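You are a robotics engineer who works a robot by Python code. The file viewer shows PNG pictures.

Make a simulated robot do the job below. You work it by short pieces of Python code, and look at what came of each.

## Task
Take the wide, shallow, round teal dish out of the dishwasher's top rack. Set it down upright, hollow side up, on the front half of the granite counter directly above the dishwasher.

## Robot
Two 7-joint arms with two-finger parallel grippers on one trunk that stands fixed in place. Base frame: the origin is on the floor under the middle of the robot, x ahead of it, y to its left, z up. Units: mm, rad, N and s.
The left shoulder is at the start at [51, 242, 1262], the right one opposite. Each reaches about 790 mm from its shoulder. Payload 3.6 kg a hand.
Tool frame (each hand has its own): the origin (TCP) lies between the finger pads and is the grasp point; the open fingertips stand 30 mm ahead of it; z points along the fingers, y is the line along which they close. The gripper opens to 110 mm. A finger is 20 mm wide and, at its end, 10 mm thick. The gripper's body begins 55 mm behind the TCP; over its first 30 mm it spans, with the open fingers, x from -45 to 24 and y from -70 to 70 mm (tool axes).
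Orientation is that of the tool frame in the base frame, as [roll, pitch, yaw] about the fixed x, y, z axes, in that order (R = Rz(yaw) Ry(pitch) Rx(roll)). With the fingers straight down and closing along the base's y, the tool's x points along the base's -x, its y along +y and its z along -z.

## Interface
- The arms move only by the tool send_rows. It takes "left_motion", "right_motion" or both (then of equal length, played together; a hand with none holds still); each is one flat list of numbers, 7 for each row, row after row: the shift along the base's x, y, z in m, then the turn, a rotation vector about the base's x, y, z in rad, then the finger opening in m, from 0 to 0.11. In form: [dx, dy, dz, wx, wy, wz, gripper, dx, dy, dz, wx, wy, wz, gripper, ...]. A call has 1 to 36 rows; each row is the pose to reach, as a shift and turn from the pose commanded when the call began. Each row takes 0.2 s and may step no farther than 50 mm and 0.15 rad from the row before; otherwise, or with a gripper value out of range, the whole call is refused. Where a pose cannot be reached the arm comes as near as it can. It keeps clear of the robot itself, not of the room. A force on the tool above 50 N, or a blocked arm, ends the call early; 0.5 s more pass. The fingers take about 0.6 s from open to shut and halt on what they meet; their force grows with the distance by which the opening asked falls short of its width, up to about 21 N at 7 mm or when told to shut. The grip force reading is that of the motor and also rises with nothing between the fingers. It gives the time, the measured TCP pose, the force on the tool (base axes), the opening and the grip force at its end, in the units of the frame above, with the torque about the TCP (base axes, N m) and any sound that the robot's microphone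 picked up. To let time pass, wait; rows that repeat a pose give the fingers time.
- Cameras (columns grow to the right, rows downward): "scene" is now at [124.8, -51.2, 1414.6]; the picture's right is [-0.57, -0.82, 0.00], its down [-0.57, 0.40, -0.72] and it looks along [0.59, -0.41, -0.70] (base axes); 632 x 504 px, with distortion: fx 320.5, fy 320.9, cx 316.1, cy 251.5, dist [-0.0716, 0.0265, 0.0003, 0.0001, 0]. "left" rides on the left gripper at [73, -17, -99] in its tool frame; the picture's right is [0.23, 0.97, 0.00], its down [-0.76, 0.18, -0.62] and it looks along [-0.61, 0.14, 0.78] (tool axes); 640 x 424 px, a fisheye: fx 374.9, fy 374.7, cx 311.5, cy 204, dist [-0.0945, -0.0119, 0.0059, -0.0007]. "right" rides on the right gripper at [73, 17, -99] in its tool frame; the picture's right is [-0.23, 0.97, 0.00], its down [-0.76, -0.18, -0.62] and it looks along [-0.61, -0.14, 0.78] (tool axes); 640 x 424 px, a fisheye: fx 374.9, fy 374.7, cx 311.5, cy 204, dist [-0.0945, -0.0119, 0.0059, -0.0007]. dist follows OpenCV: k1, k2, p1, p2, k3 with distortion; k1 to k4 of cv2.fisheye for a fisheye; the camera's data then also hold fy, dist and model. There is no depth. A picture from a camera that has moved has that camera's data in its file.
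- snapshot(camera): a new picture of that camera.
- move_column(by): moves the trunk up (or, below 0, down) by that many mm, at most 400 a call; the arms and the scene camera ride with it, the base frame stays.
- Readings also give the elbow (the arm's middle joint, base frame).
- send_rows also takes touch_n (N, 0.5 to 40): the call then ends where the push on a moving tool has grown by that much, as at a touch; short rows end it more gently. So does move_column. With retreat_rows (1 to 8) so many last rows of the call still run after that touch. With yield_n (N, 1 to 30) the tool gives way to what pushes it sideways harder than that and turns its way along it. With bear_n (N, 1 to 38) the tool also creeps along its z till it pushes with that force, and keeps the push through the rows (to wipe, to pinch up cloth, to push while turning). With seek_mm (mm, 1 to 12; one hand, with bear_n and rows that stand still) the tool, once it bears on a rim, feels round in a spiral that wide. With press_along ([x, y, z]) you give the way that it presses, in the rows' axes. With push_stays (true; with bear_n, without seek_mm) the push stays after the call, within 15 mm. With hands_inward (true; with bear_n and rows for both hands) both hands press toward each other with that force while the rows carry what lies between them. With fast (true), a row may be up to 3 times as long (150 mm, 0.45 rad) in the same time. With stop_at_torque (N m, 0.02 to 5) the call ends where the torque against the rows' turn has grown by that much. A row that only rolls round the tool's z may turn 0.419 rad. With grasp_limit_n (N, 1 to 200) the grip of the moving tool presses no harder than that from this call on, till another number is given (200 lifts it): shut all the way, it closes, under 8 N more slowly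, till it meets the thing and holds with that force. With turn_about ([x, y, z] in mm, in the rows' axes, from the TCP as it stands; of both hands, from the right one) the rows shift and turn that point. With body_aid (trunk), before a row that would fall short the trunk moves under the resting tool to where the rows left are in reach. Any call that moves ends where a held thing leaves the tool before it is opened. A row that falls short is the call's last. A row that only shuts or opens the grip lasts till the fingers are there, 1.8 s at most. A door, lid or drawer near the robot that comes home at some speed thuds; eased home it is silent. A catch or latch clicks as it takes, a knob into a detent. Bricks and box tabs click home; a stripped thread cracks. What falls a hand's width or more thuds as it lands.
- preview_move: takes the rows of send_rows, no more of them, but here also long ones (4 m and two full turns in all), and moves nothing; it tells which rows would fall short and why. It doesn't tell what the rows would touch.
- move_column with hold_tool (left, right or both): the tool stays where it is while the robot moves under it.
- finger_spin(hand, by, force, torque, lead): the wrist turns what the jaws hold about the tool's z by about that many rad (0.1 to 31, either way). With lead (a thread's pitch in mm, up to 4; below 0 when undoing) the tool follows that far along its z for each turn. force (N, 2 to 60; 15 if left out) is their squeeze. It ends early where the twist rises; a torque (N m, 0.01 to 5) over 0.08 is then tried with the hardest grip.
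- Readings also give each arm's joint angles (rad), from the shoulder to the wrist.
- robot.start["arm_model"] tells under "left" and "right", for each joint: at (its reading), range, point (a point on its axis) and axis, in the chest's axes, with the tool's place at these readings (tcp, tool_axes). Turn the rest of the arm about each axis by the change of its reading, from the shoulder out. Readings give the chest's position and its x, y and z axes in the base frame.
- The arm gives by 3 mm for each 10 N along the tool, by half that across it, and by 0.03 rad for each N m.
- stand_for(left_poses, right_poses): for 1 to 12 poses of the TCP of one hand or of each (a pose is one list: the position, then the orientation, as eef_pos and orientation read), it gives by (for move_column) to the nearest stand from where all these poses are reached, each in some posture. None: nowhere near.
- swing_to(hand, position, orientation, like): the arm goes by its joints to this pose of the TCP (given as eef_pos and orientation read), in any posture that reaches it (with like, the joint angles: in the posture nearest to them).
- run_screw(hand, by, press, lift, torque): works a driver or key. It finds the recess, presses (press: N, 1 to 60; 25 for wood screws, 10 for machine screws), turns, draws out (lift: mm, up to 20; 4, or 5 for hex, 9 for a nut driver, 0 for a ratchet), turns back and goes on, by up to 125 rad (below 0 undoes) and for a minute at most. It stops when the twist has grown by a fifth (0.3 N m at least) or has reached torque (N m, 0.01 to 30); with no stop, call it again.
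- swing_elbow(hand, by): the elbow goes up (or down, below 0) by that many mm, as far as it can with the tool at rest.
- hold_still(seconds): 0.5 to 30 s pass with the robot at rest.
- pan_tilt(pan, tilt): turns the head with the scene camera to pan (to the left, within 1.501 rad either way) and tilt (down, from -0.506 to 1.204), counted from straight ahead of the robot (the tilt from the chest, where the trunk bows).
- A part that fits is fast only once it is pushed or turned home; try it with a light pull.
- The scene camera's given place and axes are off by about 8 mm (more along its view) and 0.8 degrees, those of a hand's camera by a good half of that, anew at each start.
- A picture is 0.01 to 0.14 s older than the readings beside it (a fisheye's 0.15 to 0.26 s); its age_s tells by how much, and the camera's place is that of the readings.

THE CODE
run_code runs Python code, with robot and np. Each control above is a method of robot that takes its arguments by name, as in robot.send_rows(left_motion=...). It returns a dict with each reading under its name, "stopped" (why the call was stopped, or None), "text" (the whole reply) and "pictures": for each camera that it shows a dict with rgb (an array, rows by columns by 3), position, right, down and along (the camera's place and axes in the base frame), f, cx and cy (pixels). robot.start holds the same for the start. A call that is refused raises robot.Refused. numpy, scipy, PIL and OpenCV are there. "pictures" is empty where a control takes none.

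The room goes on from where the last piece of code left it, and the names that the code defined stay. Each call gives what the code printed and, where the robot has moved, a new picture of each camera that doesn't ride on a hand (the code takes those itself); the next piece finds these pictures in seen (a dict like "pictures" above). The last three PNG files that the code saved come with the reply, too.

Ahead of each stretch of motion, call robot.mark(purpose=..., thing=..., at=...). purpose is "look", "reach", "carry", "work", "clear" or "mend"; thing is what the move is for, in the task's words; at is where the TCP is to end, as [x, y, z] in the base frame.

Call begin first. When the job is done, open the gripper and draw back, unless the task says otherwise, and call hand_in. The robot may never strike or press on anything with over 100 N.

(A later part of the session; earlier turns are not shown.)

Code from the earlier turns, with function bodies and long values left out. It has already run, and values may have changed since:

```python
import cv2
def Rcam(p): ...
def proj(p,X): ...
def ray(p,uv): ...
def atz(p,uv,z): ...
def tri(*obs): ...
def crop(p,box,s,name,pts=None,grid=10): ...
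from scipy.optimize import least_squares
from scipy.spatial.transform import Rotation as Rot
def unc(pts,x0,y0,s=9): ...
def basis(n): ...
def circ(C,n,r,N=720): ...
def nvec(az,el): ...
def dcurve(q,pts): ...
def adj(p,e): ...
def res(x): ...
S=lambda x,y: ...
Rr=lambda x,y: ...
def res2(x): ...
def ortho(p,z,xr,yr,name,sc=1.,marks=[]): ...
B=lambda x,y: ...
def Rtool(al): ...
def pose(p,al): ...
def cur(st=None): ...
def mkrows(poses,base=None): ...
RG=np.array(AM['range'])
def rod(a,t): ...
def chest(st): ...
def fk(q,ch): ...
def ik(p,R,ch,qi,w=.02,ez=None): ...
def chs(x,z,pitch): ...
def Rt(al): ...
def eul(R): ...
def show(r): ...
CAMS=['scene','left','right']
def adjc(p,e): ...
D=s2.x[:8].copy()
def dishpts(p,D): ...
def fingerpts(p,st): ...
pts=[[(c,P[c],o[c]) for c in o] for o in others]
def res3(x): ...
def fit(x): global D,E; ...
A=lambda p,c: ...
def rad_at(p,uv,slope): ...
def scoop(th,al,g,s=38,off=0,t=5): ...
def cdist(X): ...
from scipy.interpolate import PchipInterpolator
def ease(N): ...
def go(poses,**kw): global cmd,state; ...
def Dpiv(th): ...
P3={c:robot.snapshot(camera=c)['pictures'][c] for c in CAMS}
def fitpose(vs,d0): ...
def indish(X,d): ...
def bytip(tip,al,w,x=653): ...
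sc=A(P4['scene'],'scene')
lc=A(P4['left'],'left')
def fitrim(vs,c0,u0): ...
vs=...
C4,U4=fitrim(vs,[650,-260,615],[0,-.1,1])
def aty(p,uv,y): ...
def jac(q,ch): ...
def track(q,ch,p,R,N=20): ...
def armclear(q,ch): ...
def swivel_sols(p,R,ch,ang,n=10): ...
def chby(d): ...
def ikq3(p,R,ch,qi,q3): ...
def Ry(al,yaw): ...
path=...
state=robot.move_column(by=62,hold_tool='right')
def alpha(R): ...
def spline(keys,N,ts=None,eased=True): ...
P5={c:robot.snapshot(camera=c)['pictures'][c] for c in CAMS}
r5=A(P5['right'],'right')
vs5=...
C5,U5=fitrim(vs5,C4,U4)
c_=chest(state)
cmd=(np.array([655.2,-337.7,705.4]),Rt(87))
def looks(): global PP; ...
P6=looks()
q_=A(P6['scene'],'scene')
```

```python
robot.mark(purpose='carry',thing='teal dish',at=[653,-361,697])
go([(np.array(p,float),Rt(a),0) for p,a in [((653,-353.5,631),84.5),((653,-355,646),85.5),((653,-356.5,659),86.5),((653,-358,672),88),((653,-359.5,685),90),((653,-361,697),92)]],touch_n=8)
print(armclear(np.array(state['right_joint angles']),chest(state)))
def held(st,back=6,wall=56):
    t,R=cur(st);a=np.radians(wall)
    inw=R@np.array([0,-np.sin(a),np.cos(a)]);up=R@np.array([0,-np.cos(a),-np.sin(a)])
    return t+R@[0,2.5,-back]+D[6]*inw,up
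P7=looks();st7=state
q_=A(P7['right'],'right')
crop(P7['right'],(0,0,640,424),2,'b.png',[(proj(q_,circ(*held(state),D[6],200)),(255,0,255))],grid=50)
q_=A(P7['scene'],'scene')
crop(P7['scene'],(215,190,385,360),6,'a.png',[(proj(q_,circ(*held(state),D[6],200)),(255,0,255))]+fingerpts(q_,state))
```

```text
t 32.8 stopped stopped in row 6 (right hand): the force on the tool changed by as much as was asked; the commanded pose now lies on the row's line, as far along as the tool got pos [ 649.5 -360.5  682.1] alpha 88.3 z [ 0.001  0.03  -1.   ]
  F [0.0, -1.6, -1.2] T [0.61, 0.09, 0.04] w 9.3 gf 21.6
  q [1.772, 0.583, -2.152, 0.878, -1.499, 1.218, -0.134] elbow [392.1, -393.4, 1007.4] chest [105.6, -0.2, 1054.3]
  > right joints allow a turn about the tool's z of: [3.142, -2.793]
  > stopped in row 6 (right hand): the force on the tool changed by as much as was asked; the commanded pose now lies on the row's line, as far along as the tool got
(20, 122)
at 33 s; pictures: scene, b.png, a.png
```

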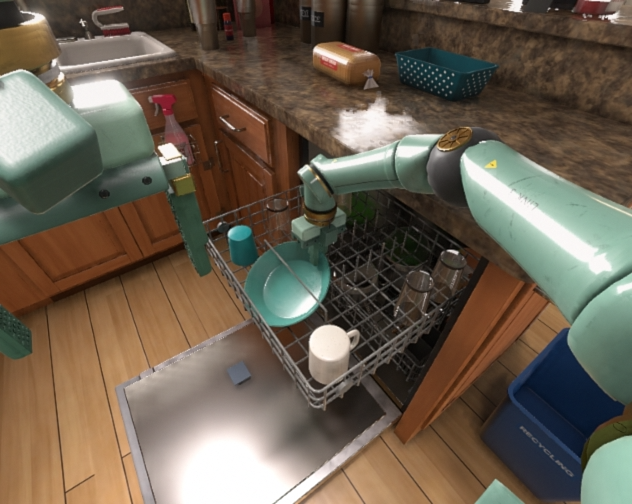

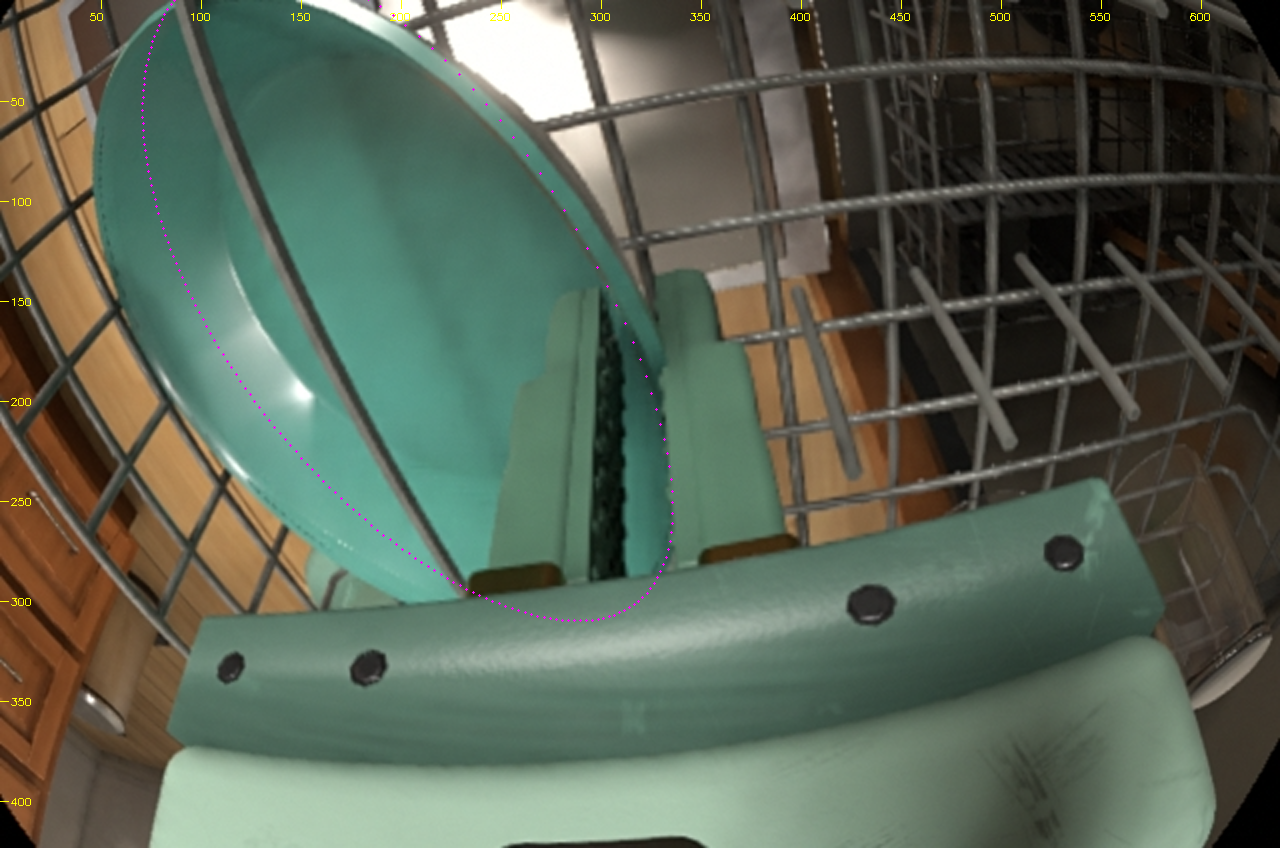

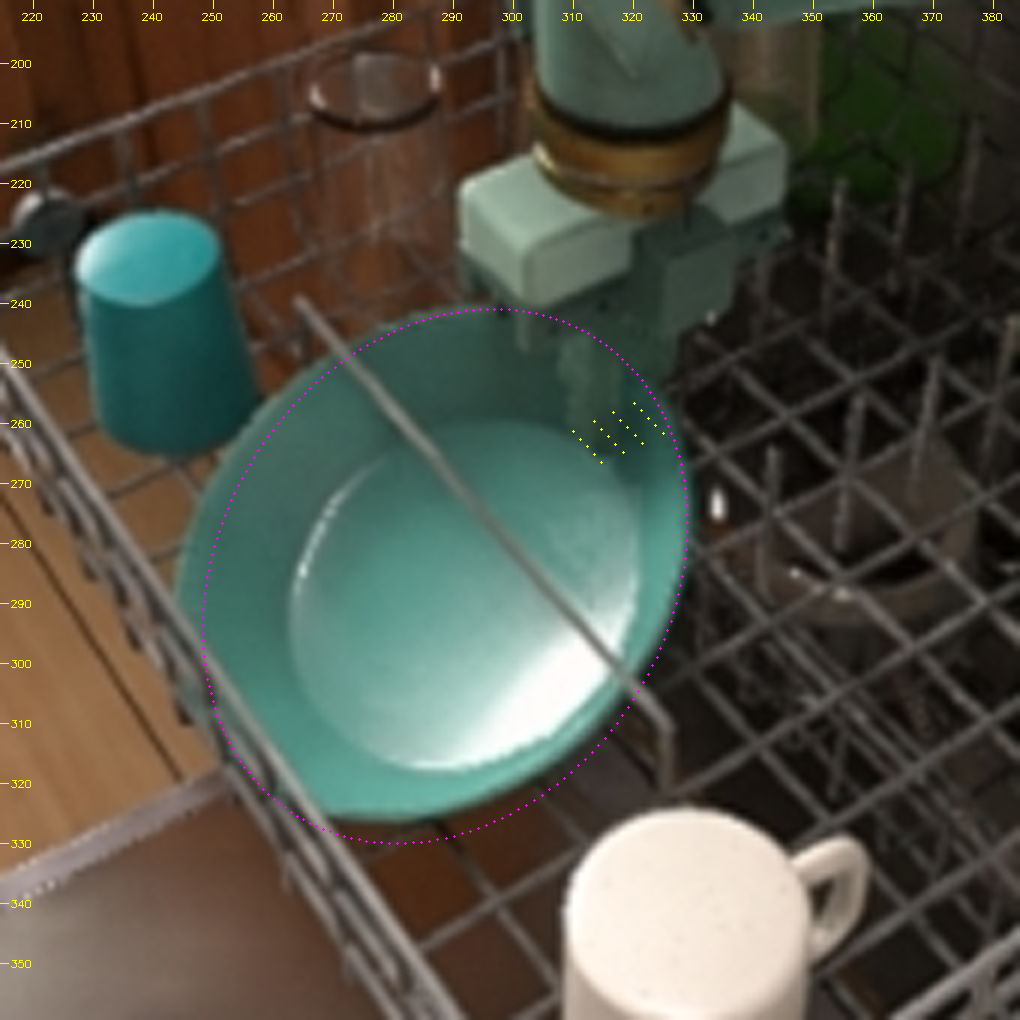

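```python
s7=A(P7['scene'],'scene');r7=A(P7['right'],'right');l7=A(P7['left'],'left')
vs7=[(s7,unc([(173,610),(195,510),(255,415),(370,335),(490,306),(570,322),(680,440),(693,520),(665,630),(590,725),(490,795),(390,820),(330,812)],215,190,6),.5),
(r7,unc([(165,5),(115,65),(93,160),(103,260),(150,380),(230,485),(310,555),(390,598),(330,3),(430,50),(520,125),(590,220),(650,330)],0,0,2),2)]
C7,U7=fitrim(vs7,*held(state));print('tilt',np.degrees(np.arccos(U7[2])))
rim=circ(C7,U7,D[6]);print('back',rim[rim[:,1].argmin()],'front',rim[rim[:,1].argmax()])
ft=circ(C7-D[7]*U7,U7,D[5]+2);print('foot low',ft[ft[:,2].argmin()])
print('rail',[atz(r7,u,659).round(1) for u in unc([(183,10),(265,230),(400,490)],0,0,2)],atz(s7,unc([(667,725)],215,190,6)[0],659))
print('rail P5',[atz(r5,u,659).round(1) for u in unc([(252,10),(320,190),(410,400)],0,0,2)])
print('cross',[atz(r7,u,572).round(1) for u in unc([(602,112),(744,88),(872,73),(987,66),(1078,64),(764,219),(882,203),(990,191),(780,332),(788,432)],0,0,2)])
print('cross P3',[atz(A(P3['right'],'right'),u,572).round(1) for u in unc([(312,88),(325,293),(322,478),(497,325),(655,373)],440,0,4)])
crop(P6['right'],(340,50,560,270),4,'a.png',grid=20)
J=fk(np.array(state['right_joint angles']),chest(state))[2]
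crop(P7['scene'],(280,130,400,240),8,'b.png',[(proj(s7,J[5]),(255,0,0))]+[(proj(s7,circ(J[5],(J[5]-s7['position'])/np.linalg.norm(J[5]-s7['position']),40,60)),(255,255,0))])
crop(P7['left'],(0,20,240,260),4,'c.png',[(proj(l7,circ(C7,U7,D[6],200)),(255,0,255))],grid=20)
```

```text
rim centre [ 647.304 -268.345  646.065] up [0.02  0.393 0.919] cost 12.186178883823105
tilt 23.184016833064092
back [ 648.637 -366.588  688.057] front [ 646.438 -170.102  604.063]
foot low [ 649.798 -215.824  576.611]
rail [array([ 746.8, -289.7,  659. ]), array([ 692.2, -290. ,  659. ]), array([ 617. , -290.7,  659. ])] [ 522.248 -290.821  659.   ]
rail P5 [array([ 745.7, -266.1,  659. ]), array([ 695.2, -267. ,  659. ]), array([ 631.2, -265.9,  659. ])]
cross [array([ 673. , -352.3,  572. ]), array([ 672.4, -394.5,  572. ]), array([ 672.5, -434.2,  572. ]), array([ 672.9, -474.3,  572. ]), array([ 674.2, -512.2,  572. ]), array([ 628.4, -393.4,  572. ]), array([ 628.2, -432.6,  572. ]), array([ 628.4, -472.5,  572. ]), array([ 585.3, -393.1,  572. ]), array([ 539.7, -391.4,  572. ])]
cross P3 [array([ 674.8, -281.4,  572. ]), array([ 630.1, -281.6,  572. ]), array([ 587.1, -281.4,  572. ]), array([ 631.3, -321.6,  572. ]), array([ 630.6, -361.5,  572. ])]
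at 33 s; pictures: a.png, b.png, c.png
```

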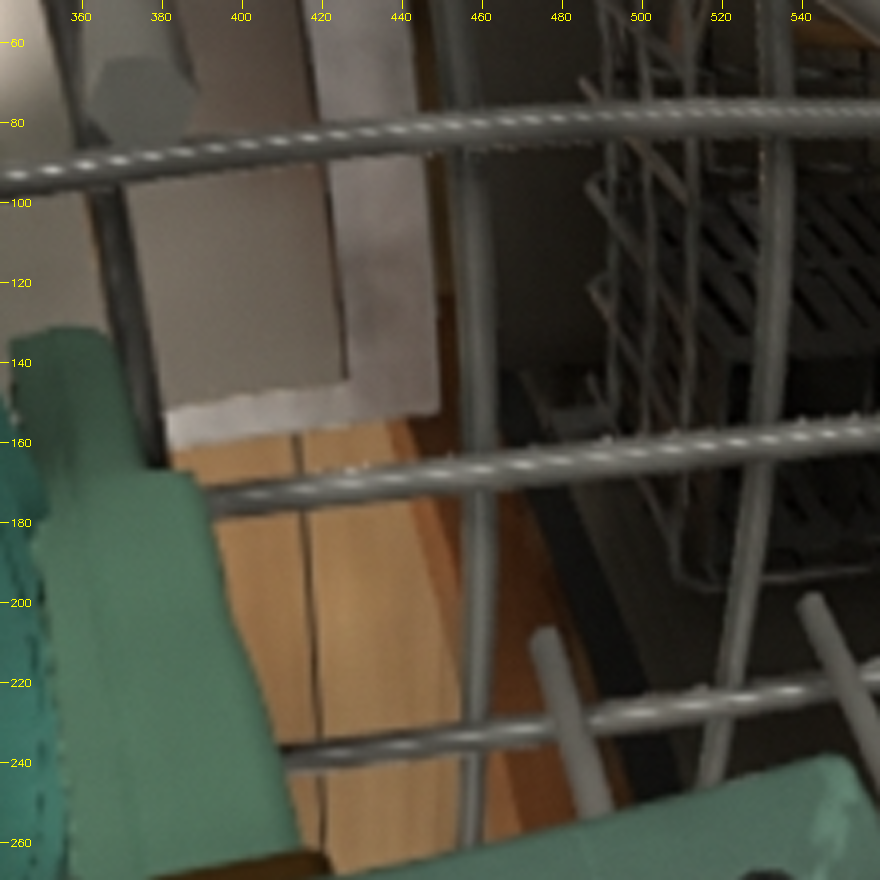

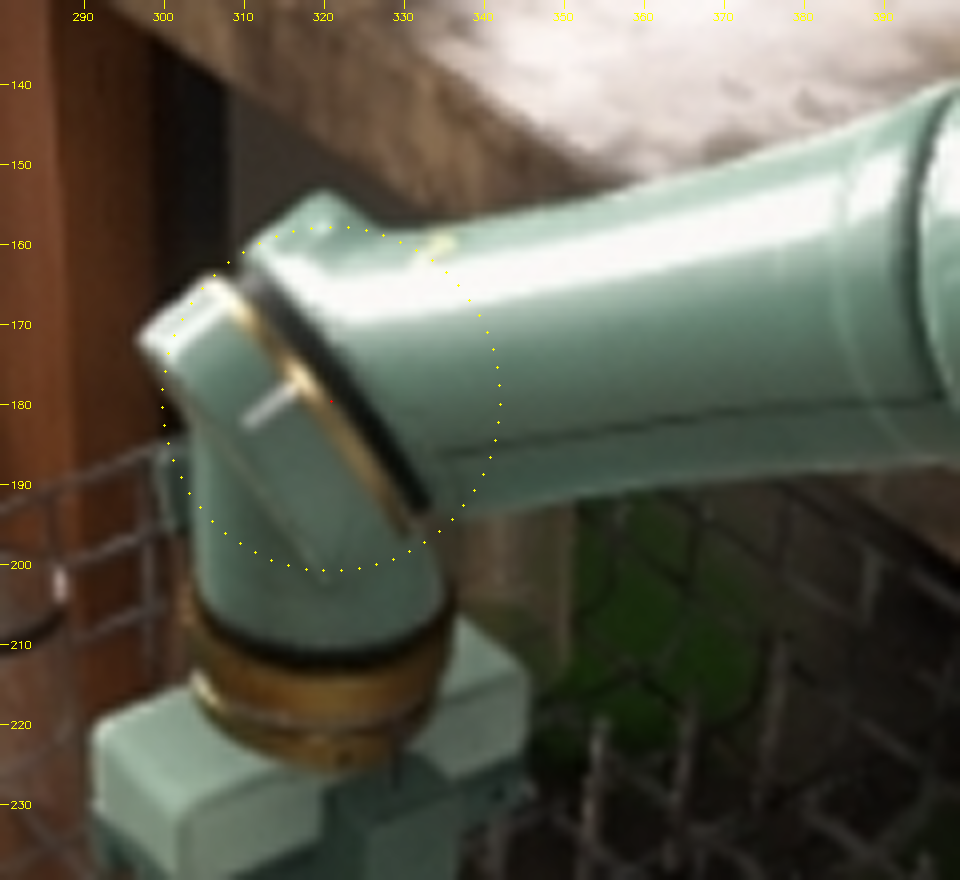

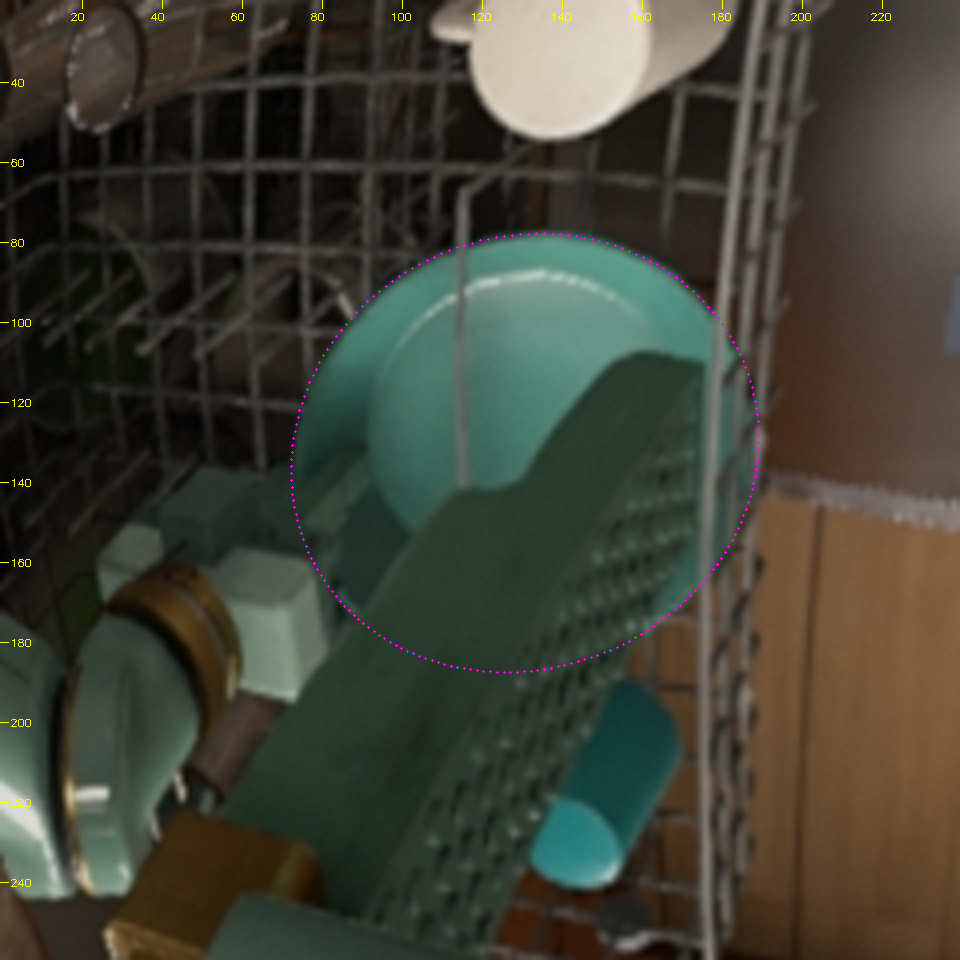

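```python
def fitline(vs,x0):
    def f(x):
        L=np.linspace([420,*x],[890,*x],200);return np.concatenate([dcurve(proj(p,L),np.array(o,float)) for p,o in vs])
    s=least_squares(f,x0);return s.x,s.fun
print(fitline([(s7,unc([(10,378),(215,672),(450,1000)],215,190,6)),(l7,unc([(747,20),(713,400),(704,700),(710,940)],0,20,4)),(r7,unc([(10,420),(88,535),(180,648)],0,0,2))],[-172,685]))
print('mug start',tri(*[(A(p,c),u) for c,p,u in pts[1]]))
print('mug now',tri((s7,unc([(688,915)],215,190,6)[0]),(l7,unc([(558,52)],0,20,4)[0])))
def curL(st=None):
    st=st or state
    return np.array(st['left_eef_pos'],float),Rot.from_euler('xyz',st['left_orientation']).as_matrix()
print(curL(),state['left_joint angles'],state['left_elbow'])
def RL(b): return Rot.from_euler('y',-np.radians(b)).as_matrix()@Rtool(90)
print(RL(20)[:,2])
cmdL=curL();L0=curL()
def splL(keys,N):
    K=np.array(keys,float);d=np.linalg.norm(np.diff(K[:,:3],axis=0),axis=1);ts=np.r_[0,np.cumsum(d)]/d.sum();t=np.arange(1,N+1)/N
    return [(k[:3],RL(k[3]),k[4]) for k in PchipInterpolator(ts,K)(.4*t+.6*ease(N))]
posesL=splL([[*cmdL[0],0,110],[470,-145,850,14,50],[496,-172,745,20,30]],11)
print(robot.preview_move(left_motion=mkrows(posesL+[([510,-172,692],RL(20),30),([510,-130,692],RL(20),30)],cmdL))['text'])
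```

```text
(array([-171.908,  675.45 ]), array([-1.646, -0.502,  1.184,  1.867, -0.273, -0.711, -0.977,  0.673,
        0.68 , -1.503]))
mug start (array([ 457.15 , -220.254,  664.751]), [array([-0.7,  0.3]), array([-0.3, -0.1]), array([-0.8, -0.3]), array([-0.3,  0.4]), array([-0.5, -0.1])])
mug now (array([ 464.773, -257.562,  648.53 ]), [array([-0.1,  0.2]), array([-0.2,  0.1])])
(array([ 412.3,  -19.1, 1046. ]), array([[-1.   , -0.002, -0.001],
       [-0.002,  1.   ,  0.   ],
       [ 0.001,  0.   , -1.   ]])) [2.452, 0.183, -1.587, 1.749, -1.593, 1.897, -2.192] [382.2, 268.8, 1223.7]
[ 0.342  0.    -0.94 ]
every row is in reach
at 33 s; pictures: scene
```

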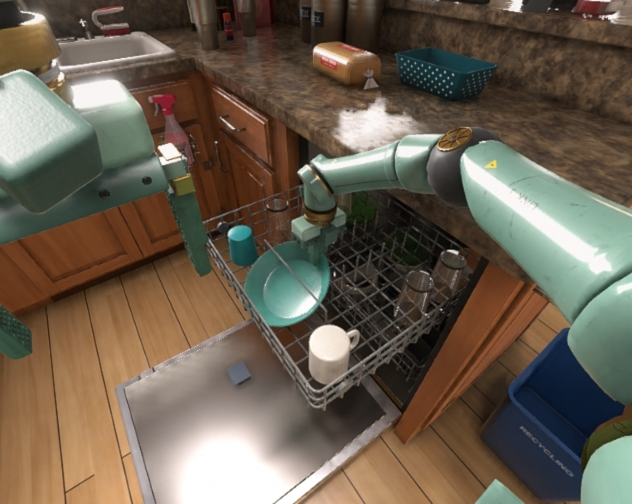

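```python
cmd=(np.array([651,-359.8,684.]),Rt(89.6))
def showL(r):
    print('  L',r['left_eef_pos'],'F',r['left_wrist_force'],'w',r['left_width'],'gf',r['left_gripper_force'],'q',r['left_joint angles'],'elbow',r['left_elbow'])
def go2(L=None,R=None,**kw):
    global state,cmd,cmdL
    a={}
    if L: a['left_motion']=mkrows(L,cmdL)
    if R: a['right_motion']=mkrows(R,cmd)
    pv=robot.preview_move(**a)
    if 'every row is in reach' not in pv['text']:
        print(pv['text']);return None
    state=robot.send_rows(**a,**kw)
    ok=state['stopped'] is None
    if L: cmdL=(np.array(L[-1][0],float),L[-1][1]) if ok else curL()
    if R: cmd=(np.array(R[-1][0],float),R[-1][1]) if ok else cur()
    show(state);showL(state);return state
robot.mark(purpose='mend',thing="dishwasher's top rack",at=[510,-172,690])
go2(L=posesL)
P8=looks();st8=state
q_=A(P8['left'],'left')
crop(P8['left'],(0,0,640,424),2,'b.png',[(proj(q_,np.linspace([420,-172,677],[880,-172,677],47)),(255,0,255)),(proj(q_,np.linspace([519,-192,677],[519,-152,677],21)),(255,255,0))],grid=50)
```

```text
t 36.0 stopped None pos [ 650.5 -359.2  681.8] alpha 89.0 z [-0.002  0.018 -1.   ]
  F [-0.3, -0.2, -0.4] T [0.71, 0.11, 0.13] w 9.6 gf 21.0
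  q [1.778, 0.578, -2.159, 0.878, -1.506, 1.225, -0.131] elbow [393.2, -392.1, 1007.9] chest [106.5, -0.4, 1054.5]
  > left joints allow a turn about the tool's z of: [1.047, -5.061]
  L [496.3, -171.8, 747.4] F [-1.0, -0.5, 0.3] w 30.1 gf 0.2 q [1.848, -0.396, -1.991, 1.192, -2.206, 1.424, -1.848] elbow [402.3, 97.5, 1030.9]
at 36 s; pictures: scene, b.png
```

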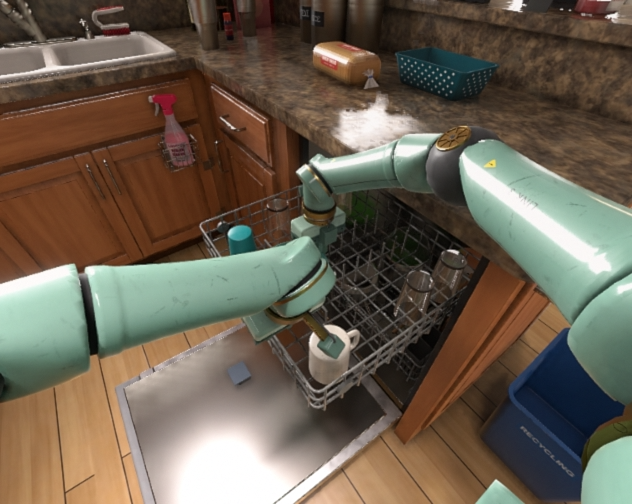

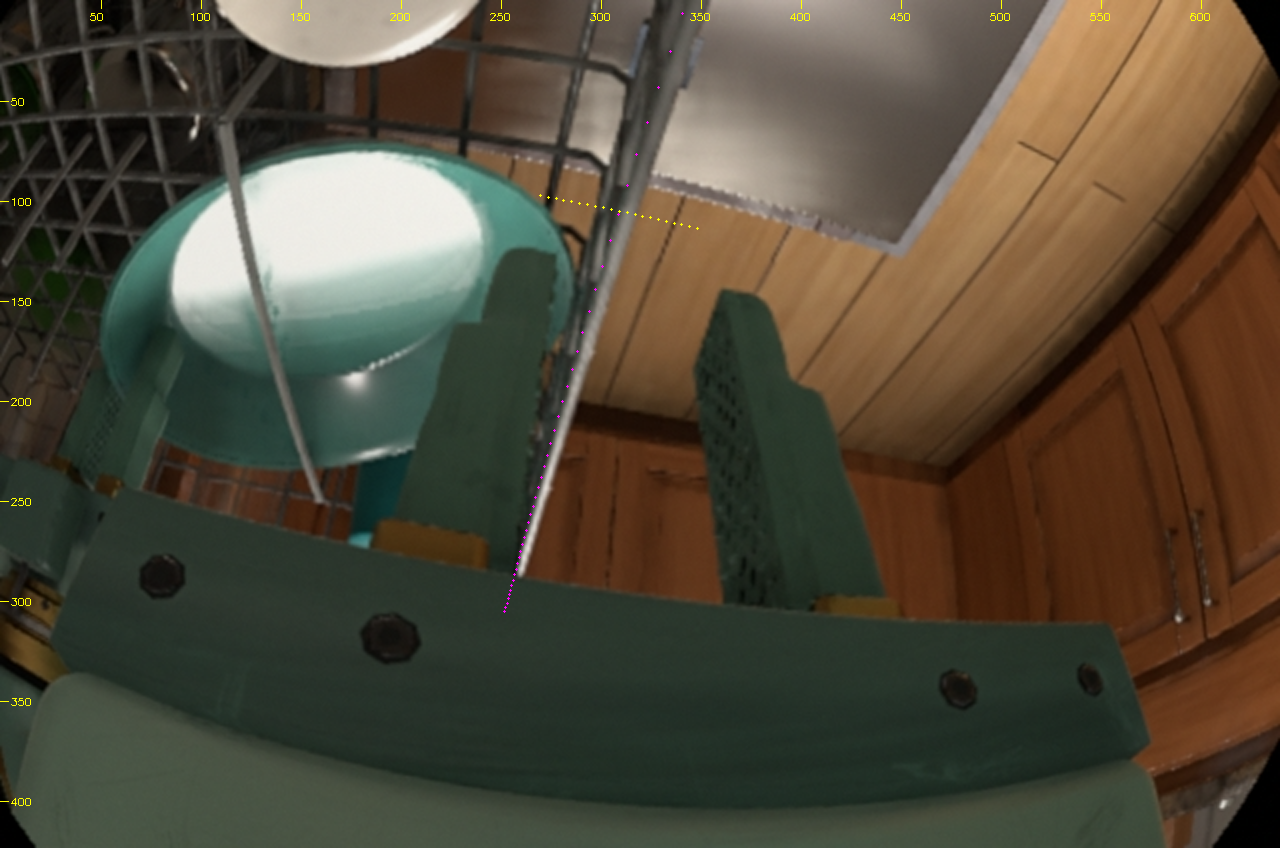

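```python
robot.mark(purpose='mend',thing="dishwasher's top rack",at=[511,-141,689])
r=go2(L=[((503,-171,720),RL(20),30),((509,-170,698),RL(20),30),((511,-170,689),RL(20),30),((511,-170,689),RL(20),0)])
if r and r['stopped'] is None:
    go2(L=[((511,y,689),RL(20),0) for y in (-160,-150,-141)],touch_n=14)
P9=looks();st9=state
r9=A(P9['right'],'right')
crop(P9['left'],(0,0,640,424),2,'a.png',grid=50)
crop(P9['right'],(0,0,640,424),2,'b.png',[(proj(r9,np.linspace([520,-260.5,659],[780,-260.5,659],40)),(255,0,255))],grid=50)
```

```text
t 37.7 stopped None pos [ 649.7 -359.4  684.3] alpha 89.1 z [ 0.     0.016 -1.   ]
  F [-0.7, 1.8, 1.1] T [0.56, 0.0, -0.02] w 9.7 gf 21.0
  q [1.78, 0.578, -2.161, 0.883, -1.51, 1.222, -0.122] elbow [394.3, -389.7, 1011.5] chest [106.1, -0.2, 1055.0]
  > left joints allow a turn about the tool's z of: [1.047, -5.061]
  L [511.2, -168.0, 691.4] F [-2.0, -0.6, -0.6] w 4.9 gf 20.7 q [1.665, -0.408, -2.014, 1.031, -2.318, 1.37, -1.901] elbow [390.8, 93.1, 984.3]
t 39.3 stopped None pos [ 649.5 -359.5  684.4] alpha 88.8 z [ 0.     0.022 -1.   ]
  F [-0.3, 2.4, 1.5] T [0.79, 0.02, 0.05] w 9.3 gf 21.3
  q [1.778, 0.581, -2.157, 0.883, -1.504, 1.222, -0.127] elbow [393.7, -394.8, 1011.4] chest [106.0, -0.2, 1055.0]
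  > left joints allow a turn about the tool's z of: [1.222, -5.061]
  L [512.1, -139.7, 691.1] F [2.0, -3.0, 3.3] w 4.9 gf 20.9 q [1.7, -0.312, -2.025, 1.189, -2.347, 1.365, -1.829] elbow [405.0, 121.8, 990.9]
at 39 s; pictures: scene, a.png, b.png
```

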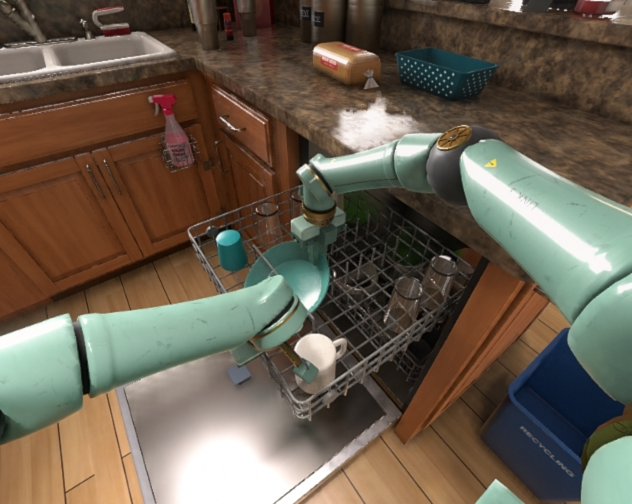

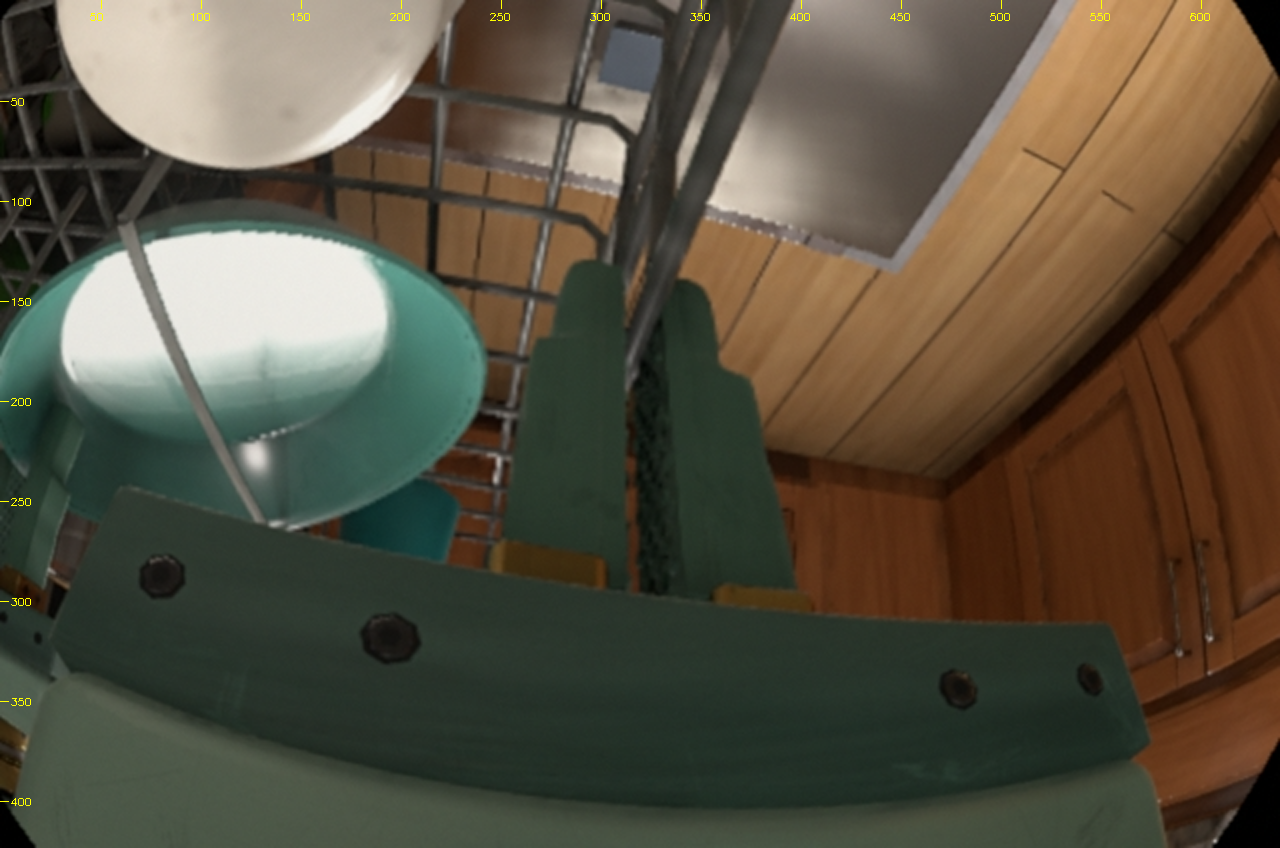

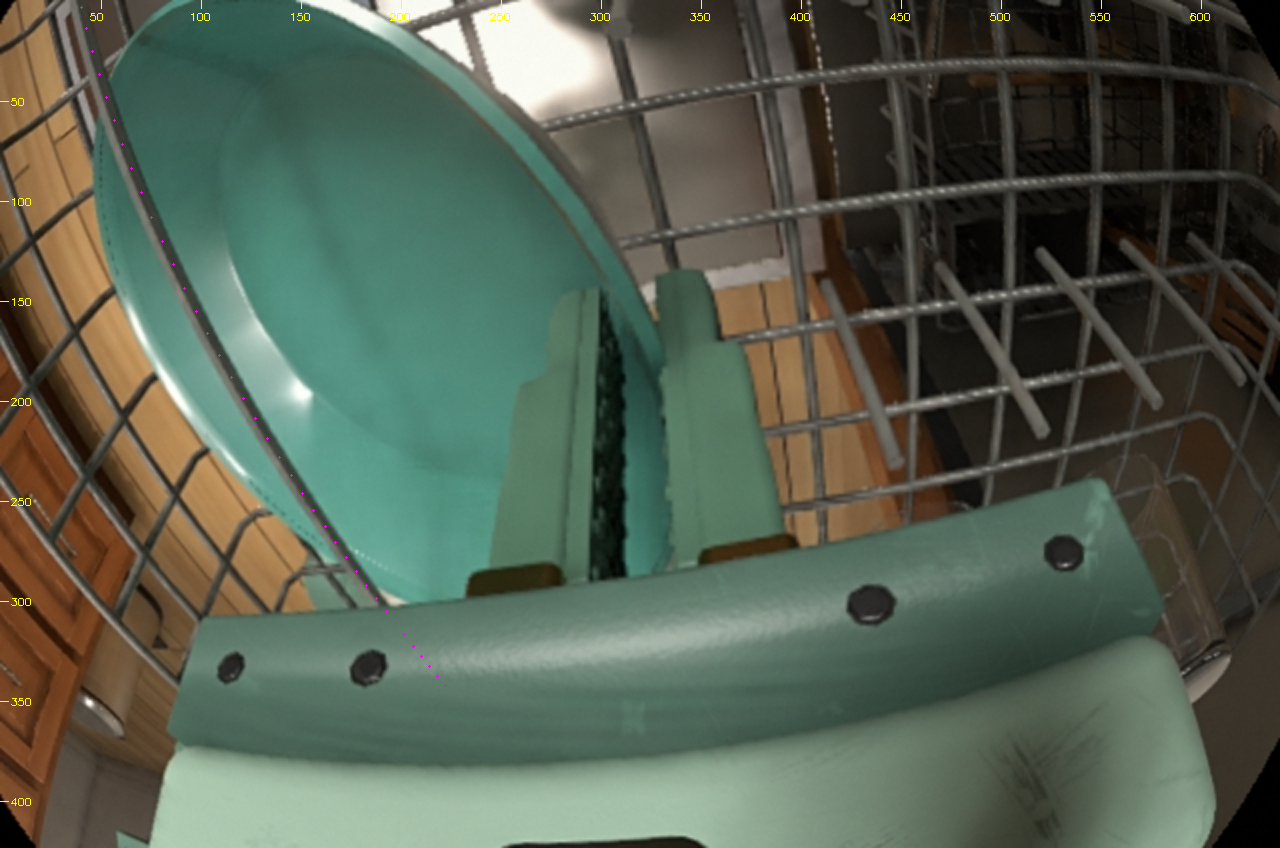

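```python
def clear2d(p,al,sag=0):
    R=Rt(al);rb=(np.array(p,float)+R@[0,2.5,-6])[1:]
    tau=np.radians(al-56+sag)
    def low(t): return rb[1]-max(183*np.sin(t)+43*np.cos(t),213.7*np.sin(t))
    while low(tau)<575: tau-=.002
    e=np.array([np.cos(tau),-np.sin(tau)]);u=np.array([np.sin(tau),np.cos(tau)])
    def dist(poly,X):
        pl=np.array([rb+a*e+b*u for a,b in poly],np.float32);return -cv2.pointPolygonTest(pl.reshape(-1,1,2),X,True)
    return 'tau %.0f rail %.0f tine %.0f floor %.0f wrist y %.0f'%(np.degrees(tau),dist([(0,0),(213.7,0),(185,-43),(29,-43)],(-261.,659.))-2.5,dist([(14,0),(200,0),(166,-43),(47,-43)],(-371.,663.))-2.5,low(tau)-575,p[1]-190*R[1,2])
lift=[((651,-360,697),92),((651,-361,708),94.5),((651,-362,719),98),((651,-362,731),101.5),((651,-362,744),105.5),((651,-361,760),110),((651,-360,778),115)]
for p,a in lift+[((651,-358,810),122),((650,-353,850),126),((648,-345,890),126)]: print(p,a,clear2d(p,a),'|',clear2d(p,a,4))
robot.mark(purpose='carry',thing='teal dish',at=[651,-360,778])
go2(R=[(p,Rt(a),0) for p,a in lift],touch_n=10)
P10=looks();st10=state
q_=A(P10['right'],'right')
crop(P10['right'],(0,0,640,424),2,'b.png',[(proj(q_,circ(*held(state),D[6],200)),(255,0,255))],grid=50)
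q_=A(P10['left'],'left')
crop(P10['left'],(0,0,640,424),2,'c.png',[(proj(q_,circ(*held(state),D[6],200)),(255,0,255))],grid=50)
q_=A(P10['scene'],'scene')
crop(P10['scene'],(215,150,385,320),6,'a.png',[(proj(q_,circ(*held(state),D[6],200)),(255,0,255))]+fingerpts(q_,state))
```

```text
(651, -360, 697) 92 tau 30 rail 9 tine 23 floor 0 wrist y -353 | tau 30 rail 9 tine 23 floor 0 wrist y -353
(651, -361, 708) 94.5 tau 34 rail 10 tine 19 floor 0 wrist y -346 | tau 34 rail 10 tine 19 floor 0 wrist y -346
(651, -362, 719) 98 tau 40 rail 12 tine 13 floor 0 wrist y -336 | tau 40 rail 12 tine 13 floor 0 wrist y -336
(651, -362, 731) 101.5 tau 46 rail 15 tine 12 floor 2 wrist y -324 | tau 47 rail 18 tine 11 floor 0 wrist y -324
(651, -362, 744) 105.5 tau 50 rail 16 tine 18 floor 8 wrist y -311 | tau 54 rail 25 tine 13 floor 3 wrist y -311
(651, -361, 760) 110 tau 54 rail 15 tine 23 floor 18 wrist y -296 | tau 58 rail 26 tine 18 floor 10 wrist y -296
(651, -360, 778) 115 tau 59 rail 17 tine 27 floor 26 wrist y -280 | tau 63 rail 28 tine 20 floor 19 wrist y -280
(651, -358, 810) 122 tau 66 rail 21 tine 30 floor 46 wrist y -257 | tau 70 rail 34 tine 20 floor 41 wrist y -257
(650, -353, 850) 126 tau 70 rail 15 tine 40 floor 81 wrist y -241 | tau 74 rail 30 tine 30 floor 76 wrist y -241
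(648, -345, 890) 126 tau 70 rail 35 tine 74 floor 121 wrist y -233 | tau 74 rail 37 tine 67 floor 116 wrist y -233
t 43.6 stopped None pos [ 651.6 -359.4  776.2] alpha 115.4 z [ 0.004 -0.429 -0.903]
  F [1.1, -0.3, -5.7] T [-0.15, -0.03, -0.05] w 4.8 gf 20.9
  q [2.004, 0.513, -2.239, 1.134, -2.044, 1.585, 0.154] elbow [407.0, -375.2, 1070.7] chest [106.6, -0.5, 1054.7]
  > right joints allow a turn about the tool's z of: [3.142, -3.142]
  L [512.1, -139.2, 691.1] F [1.0, -0.9, 3.8] w 4.9 gf 21.2 q [1.703, -0.311, -2.025, 1.194, -2.347, 1.367, -1.827] elbow [406.6, 123.1, 989.5]
at 44 s; pictures: scene, b.png, c.png, a.png
```

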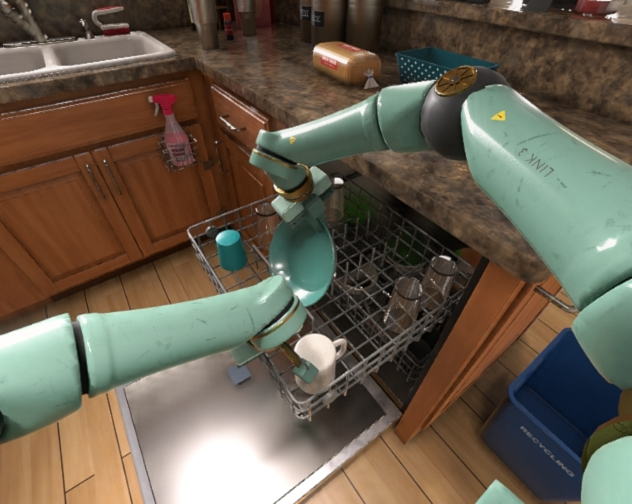

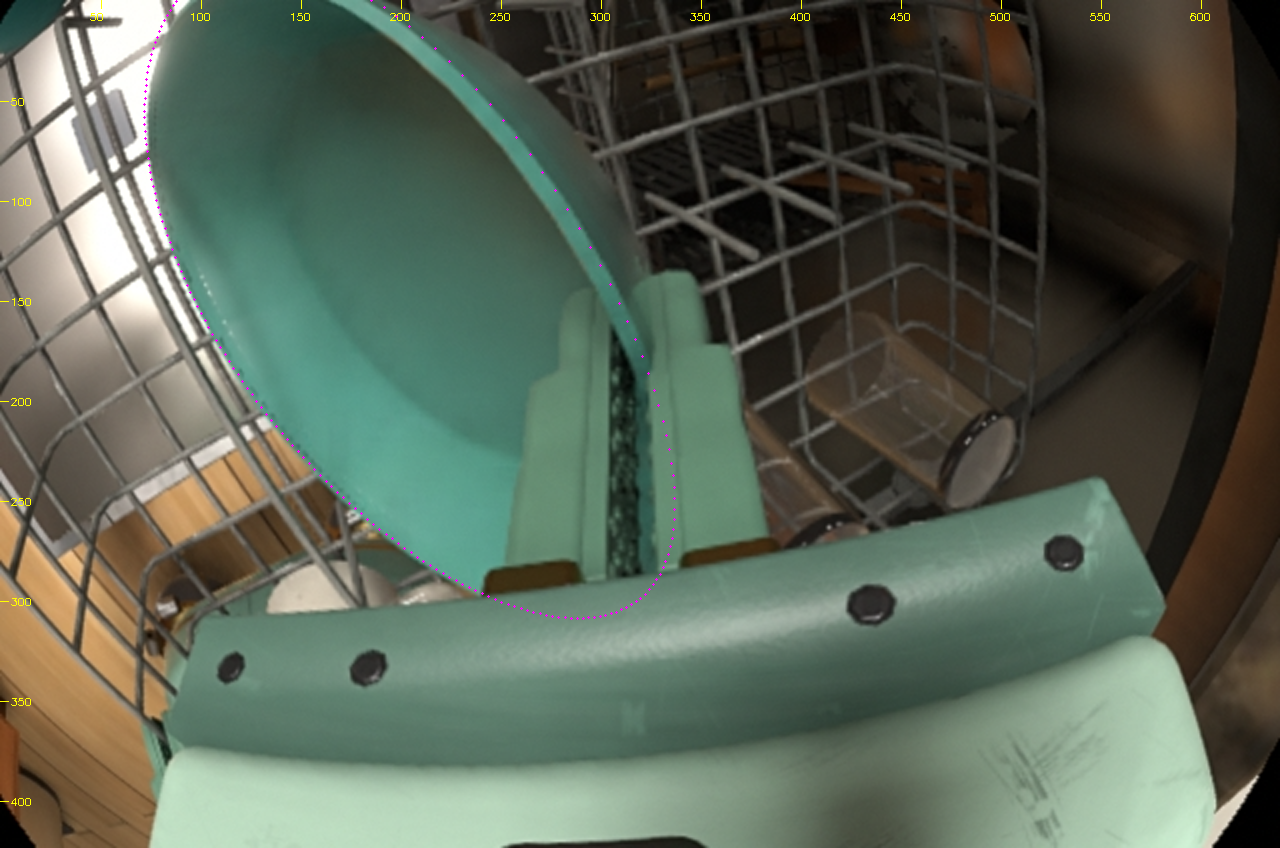

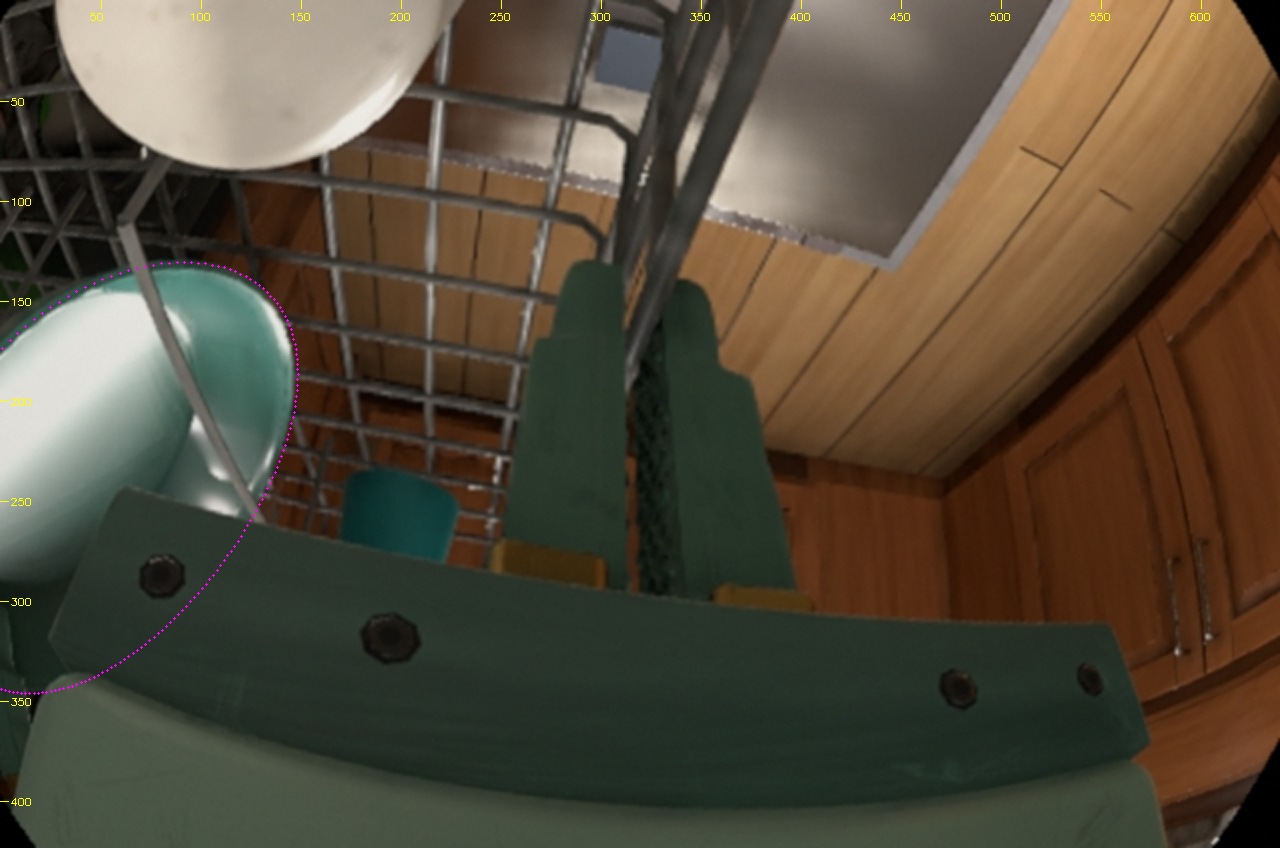

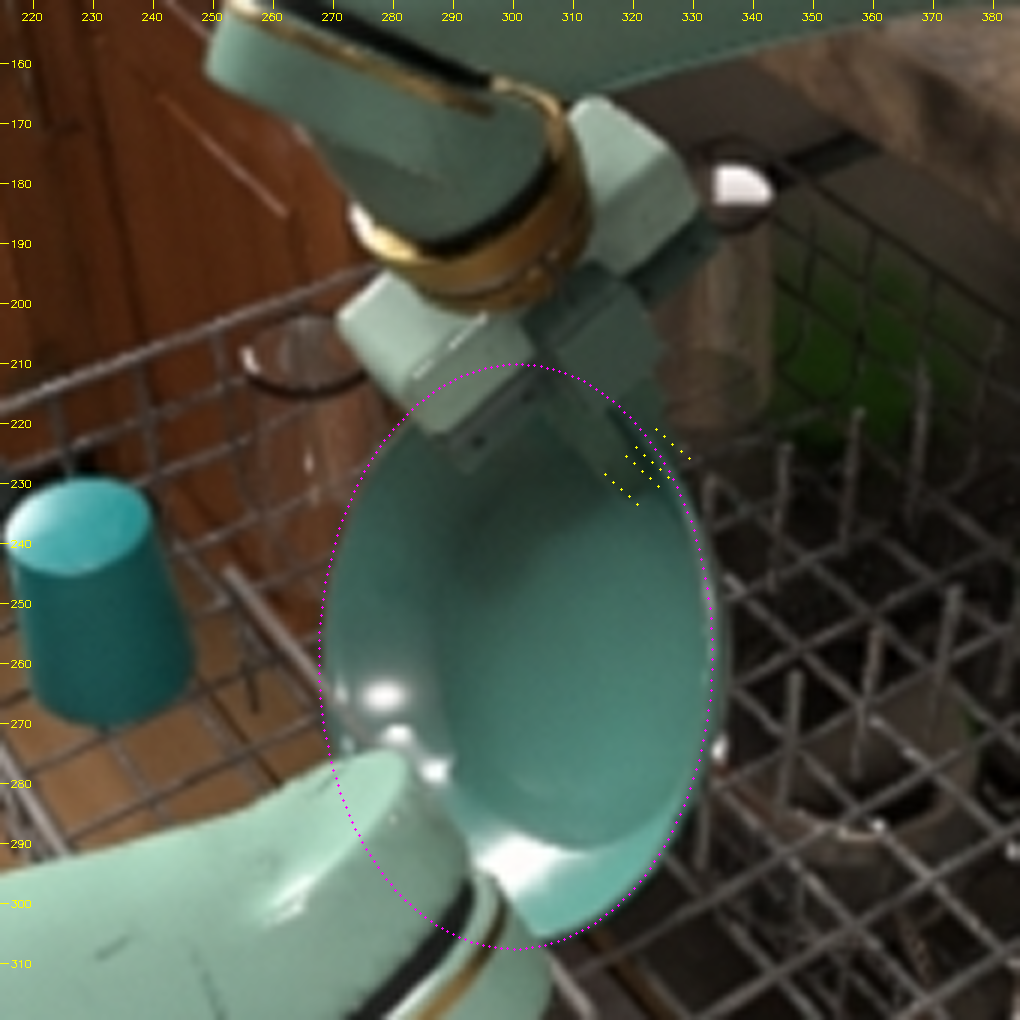

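```python
keys=[[651,-360,778,115,0,0],[651,-358,810,122,0,0],[650,-354,850,127,0,0],[648,-345,890,126,0,0],[630,-322,965,116,-15,0],[597,-305,1040,101,-52,0],[572,-345,1088,90,-78,0],[556,-470,1078,80,-89,0],[550,-580,995,61,-90,0]]
N=34
PR=spline(keys,N)
def dishcloud(p,R):
    a=np.radians(56);inw=R@np.array([0,-np.sin(a),np.cos(a)]);up=R@np.array([0,-np.cos(a),-np.sin(a)]);c=p+R@[0,2.5,-6]+D[6]*inw
    return np.r_[circ(c,up,D[6],60),circ(c-21*up,up,93,60),circ(c-43*up,up,78,60),circ(c-43*up,up,40,30)]
PL=[(cmdL[0],RL(20),34)]*2+splL([[511,-141,689,20,34],[492,-141,745,20,34],[450,-90,860,12,70],[412,-10,960,0,110]],12)
PL+=[PL[-1]]*(N-len(PL))
pp,RR=cmd;mn=1e9
for i,(p,R,g) in enumerate(PR):
    cl=dishcloud(p,R);mn=min(mn,cdist(cl))
    if i<12: print(i,p.round(),clear2d(p,alpha(R)))
    assert np.linalg.norm(p-pp)<49 and Rot.from_matrix(R@RR.T).magnitude()<.149
    pp,RR=p,R
print('least gap to counter',mn,[round(cdist(dishcloud(p,R))) for p,R,g in PR])
if mn>20:
    robot.mark(purpose='carry',thing='teal dish',at=[550,-580,955])
    go2(L=PL,R=PR)
P11=looks();st11=state
q_=A(P11['right'],'right')
crop(P11['right'],(0,0,640,424),2,'b.png',[(proj(q_,circ(*held(state),D[6],200)),(255,0,255))],grid=50)
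q_=A(P11['scene'],'scene')
crop(P11['scene'],(320,10,540,180),5,'a.png',[(proj(q_,circ(*held(state),D[6],200)),(255,0,255))]+fingerpts(q_,state))
```

```text
0 [ 651. -360.  786.] tau 61 rail 19 tine 27 floor 30 wrist y -273
1 [ 651. -359.  796.] tau 63 rail 20 tine 28 floor 36 wrist y -266
2 [ 651. -358.  809.] tau 66 rail 21 tine 30 floor 45 wrist y -258
3 [ 651. -357.  825.] tau 69 rail 22 tine 30 floor 57 wrist y -249
4 [ 650. -355.  844.] tau 71 rail 22 tine 33 floor 74 wrist y -241
5 [ 649. -350.  868.] tau 71 rail 20 tine 52 floor 98 wrist y -237
6 [ 648. -344.  893.] tau 70 rail 38 tine 77 floor 124 wrist y -233
7 [ 645. -338.  914.] tau 68 rail 60 tine 101 floor 147 wrist y -232
8 [ 640. -332.  933.] tau 65 rail 86 tine 126 floor 170 wrist y -233
9 [ 635. -326.  951.] tau 62 rail 111 tine 151 floor 194 wrist y -237
10 [ 629. -321.  967.] tau 59 rail 131 tine 174 floor 216 wrist y -242
11 [ 624. -318.  981.] tau 56 rail 149 tine 195 floor 236 wrist y -247
least gap to counter 24.091082083083165 [110, 103, 95, 87, 76, 66, 60, 64, 71, 78, 82, 85, 88, 90, 92, 92, 92, 90, 86, 81, 75, 67, 56, 50, 50, 53, 54, 52, 48, 43, 38, 32, 28, 24]
t 52.0 stopped None pos [ 550.3 -578.8  992.1] alpha 90.0 z [ 0.47   0.    -0.883]
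  F [0.9, -0.4, -5.5] T [-0.02, 0.51, 0.0] w 4.8 gf 21.0
  q [2.423, 1.445, -1.838, 1.443, -2.03, 1.642, 1.068] elbow [183.8, -545.7, 1076.5] chest [106.6, -0.7, 1054.9]
  > left joints allow a turn about the tool's z of: [0.873, -5.585]
  > right joints allow a turn about the tool's z of: [1.92, -4.014]
  L [411.8, -8.9, 959.0] F [0.1, 0.4, 1.0] w 109.9 gf 0.1 q [2.215, 0.218, -1.585, 1.911, -1.805, 1.834, -2.044] elbow [415.7, 280.9, 1155.0]
at 52 s; pictures: scene, b.png, a.png
```

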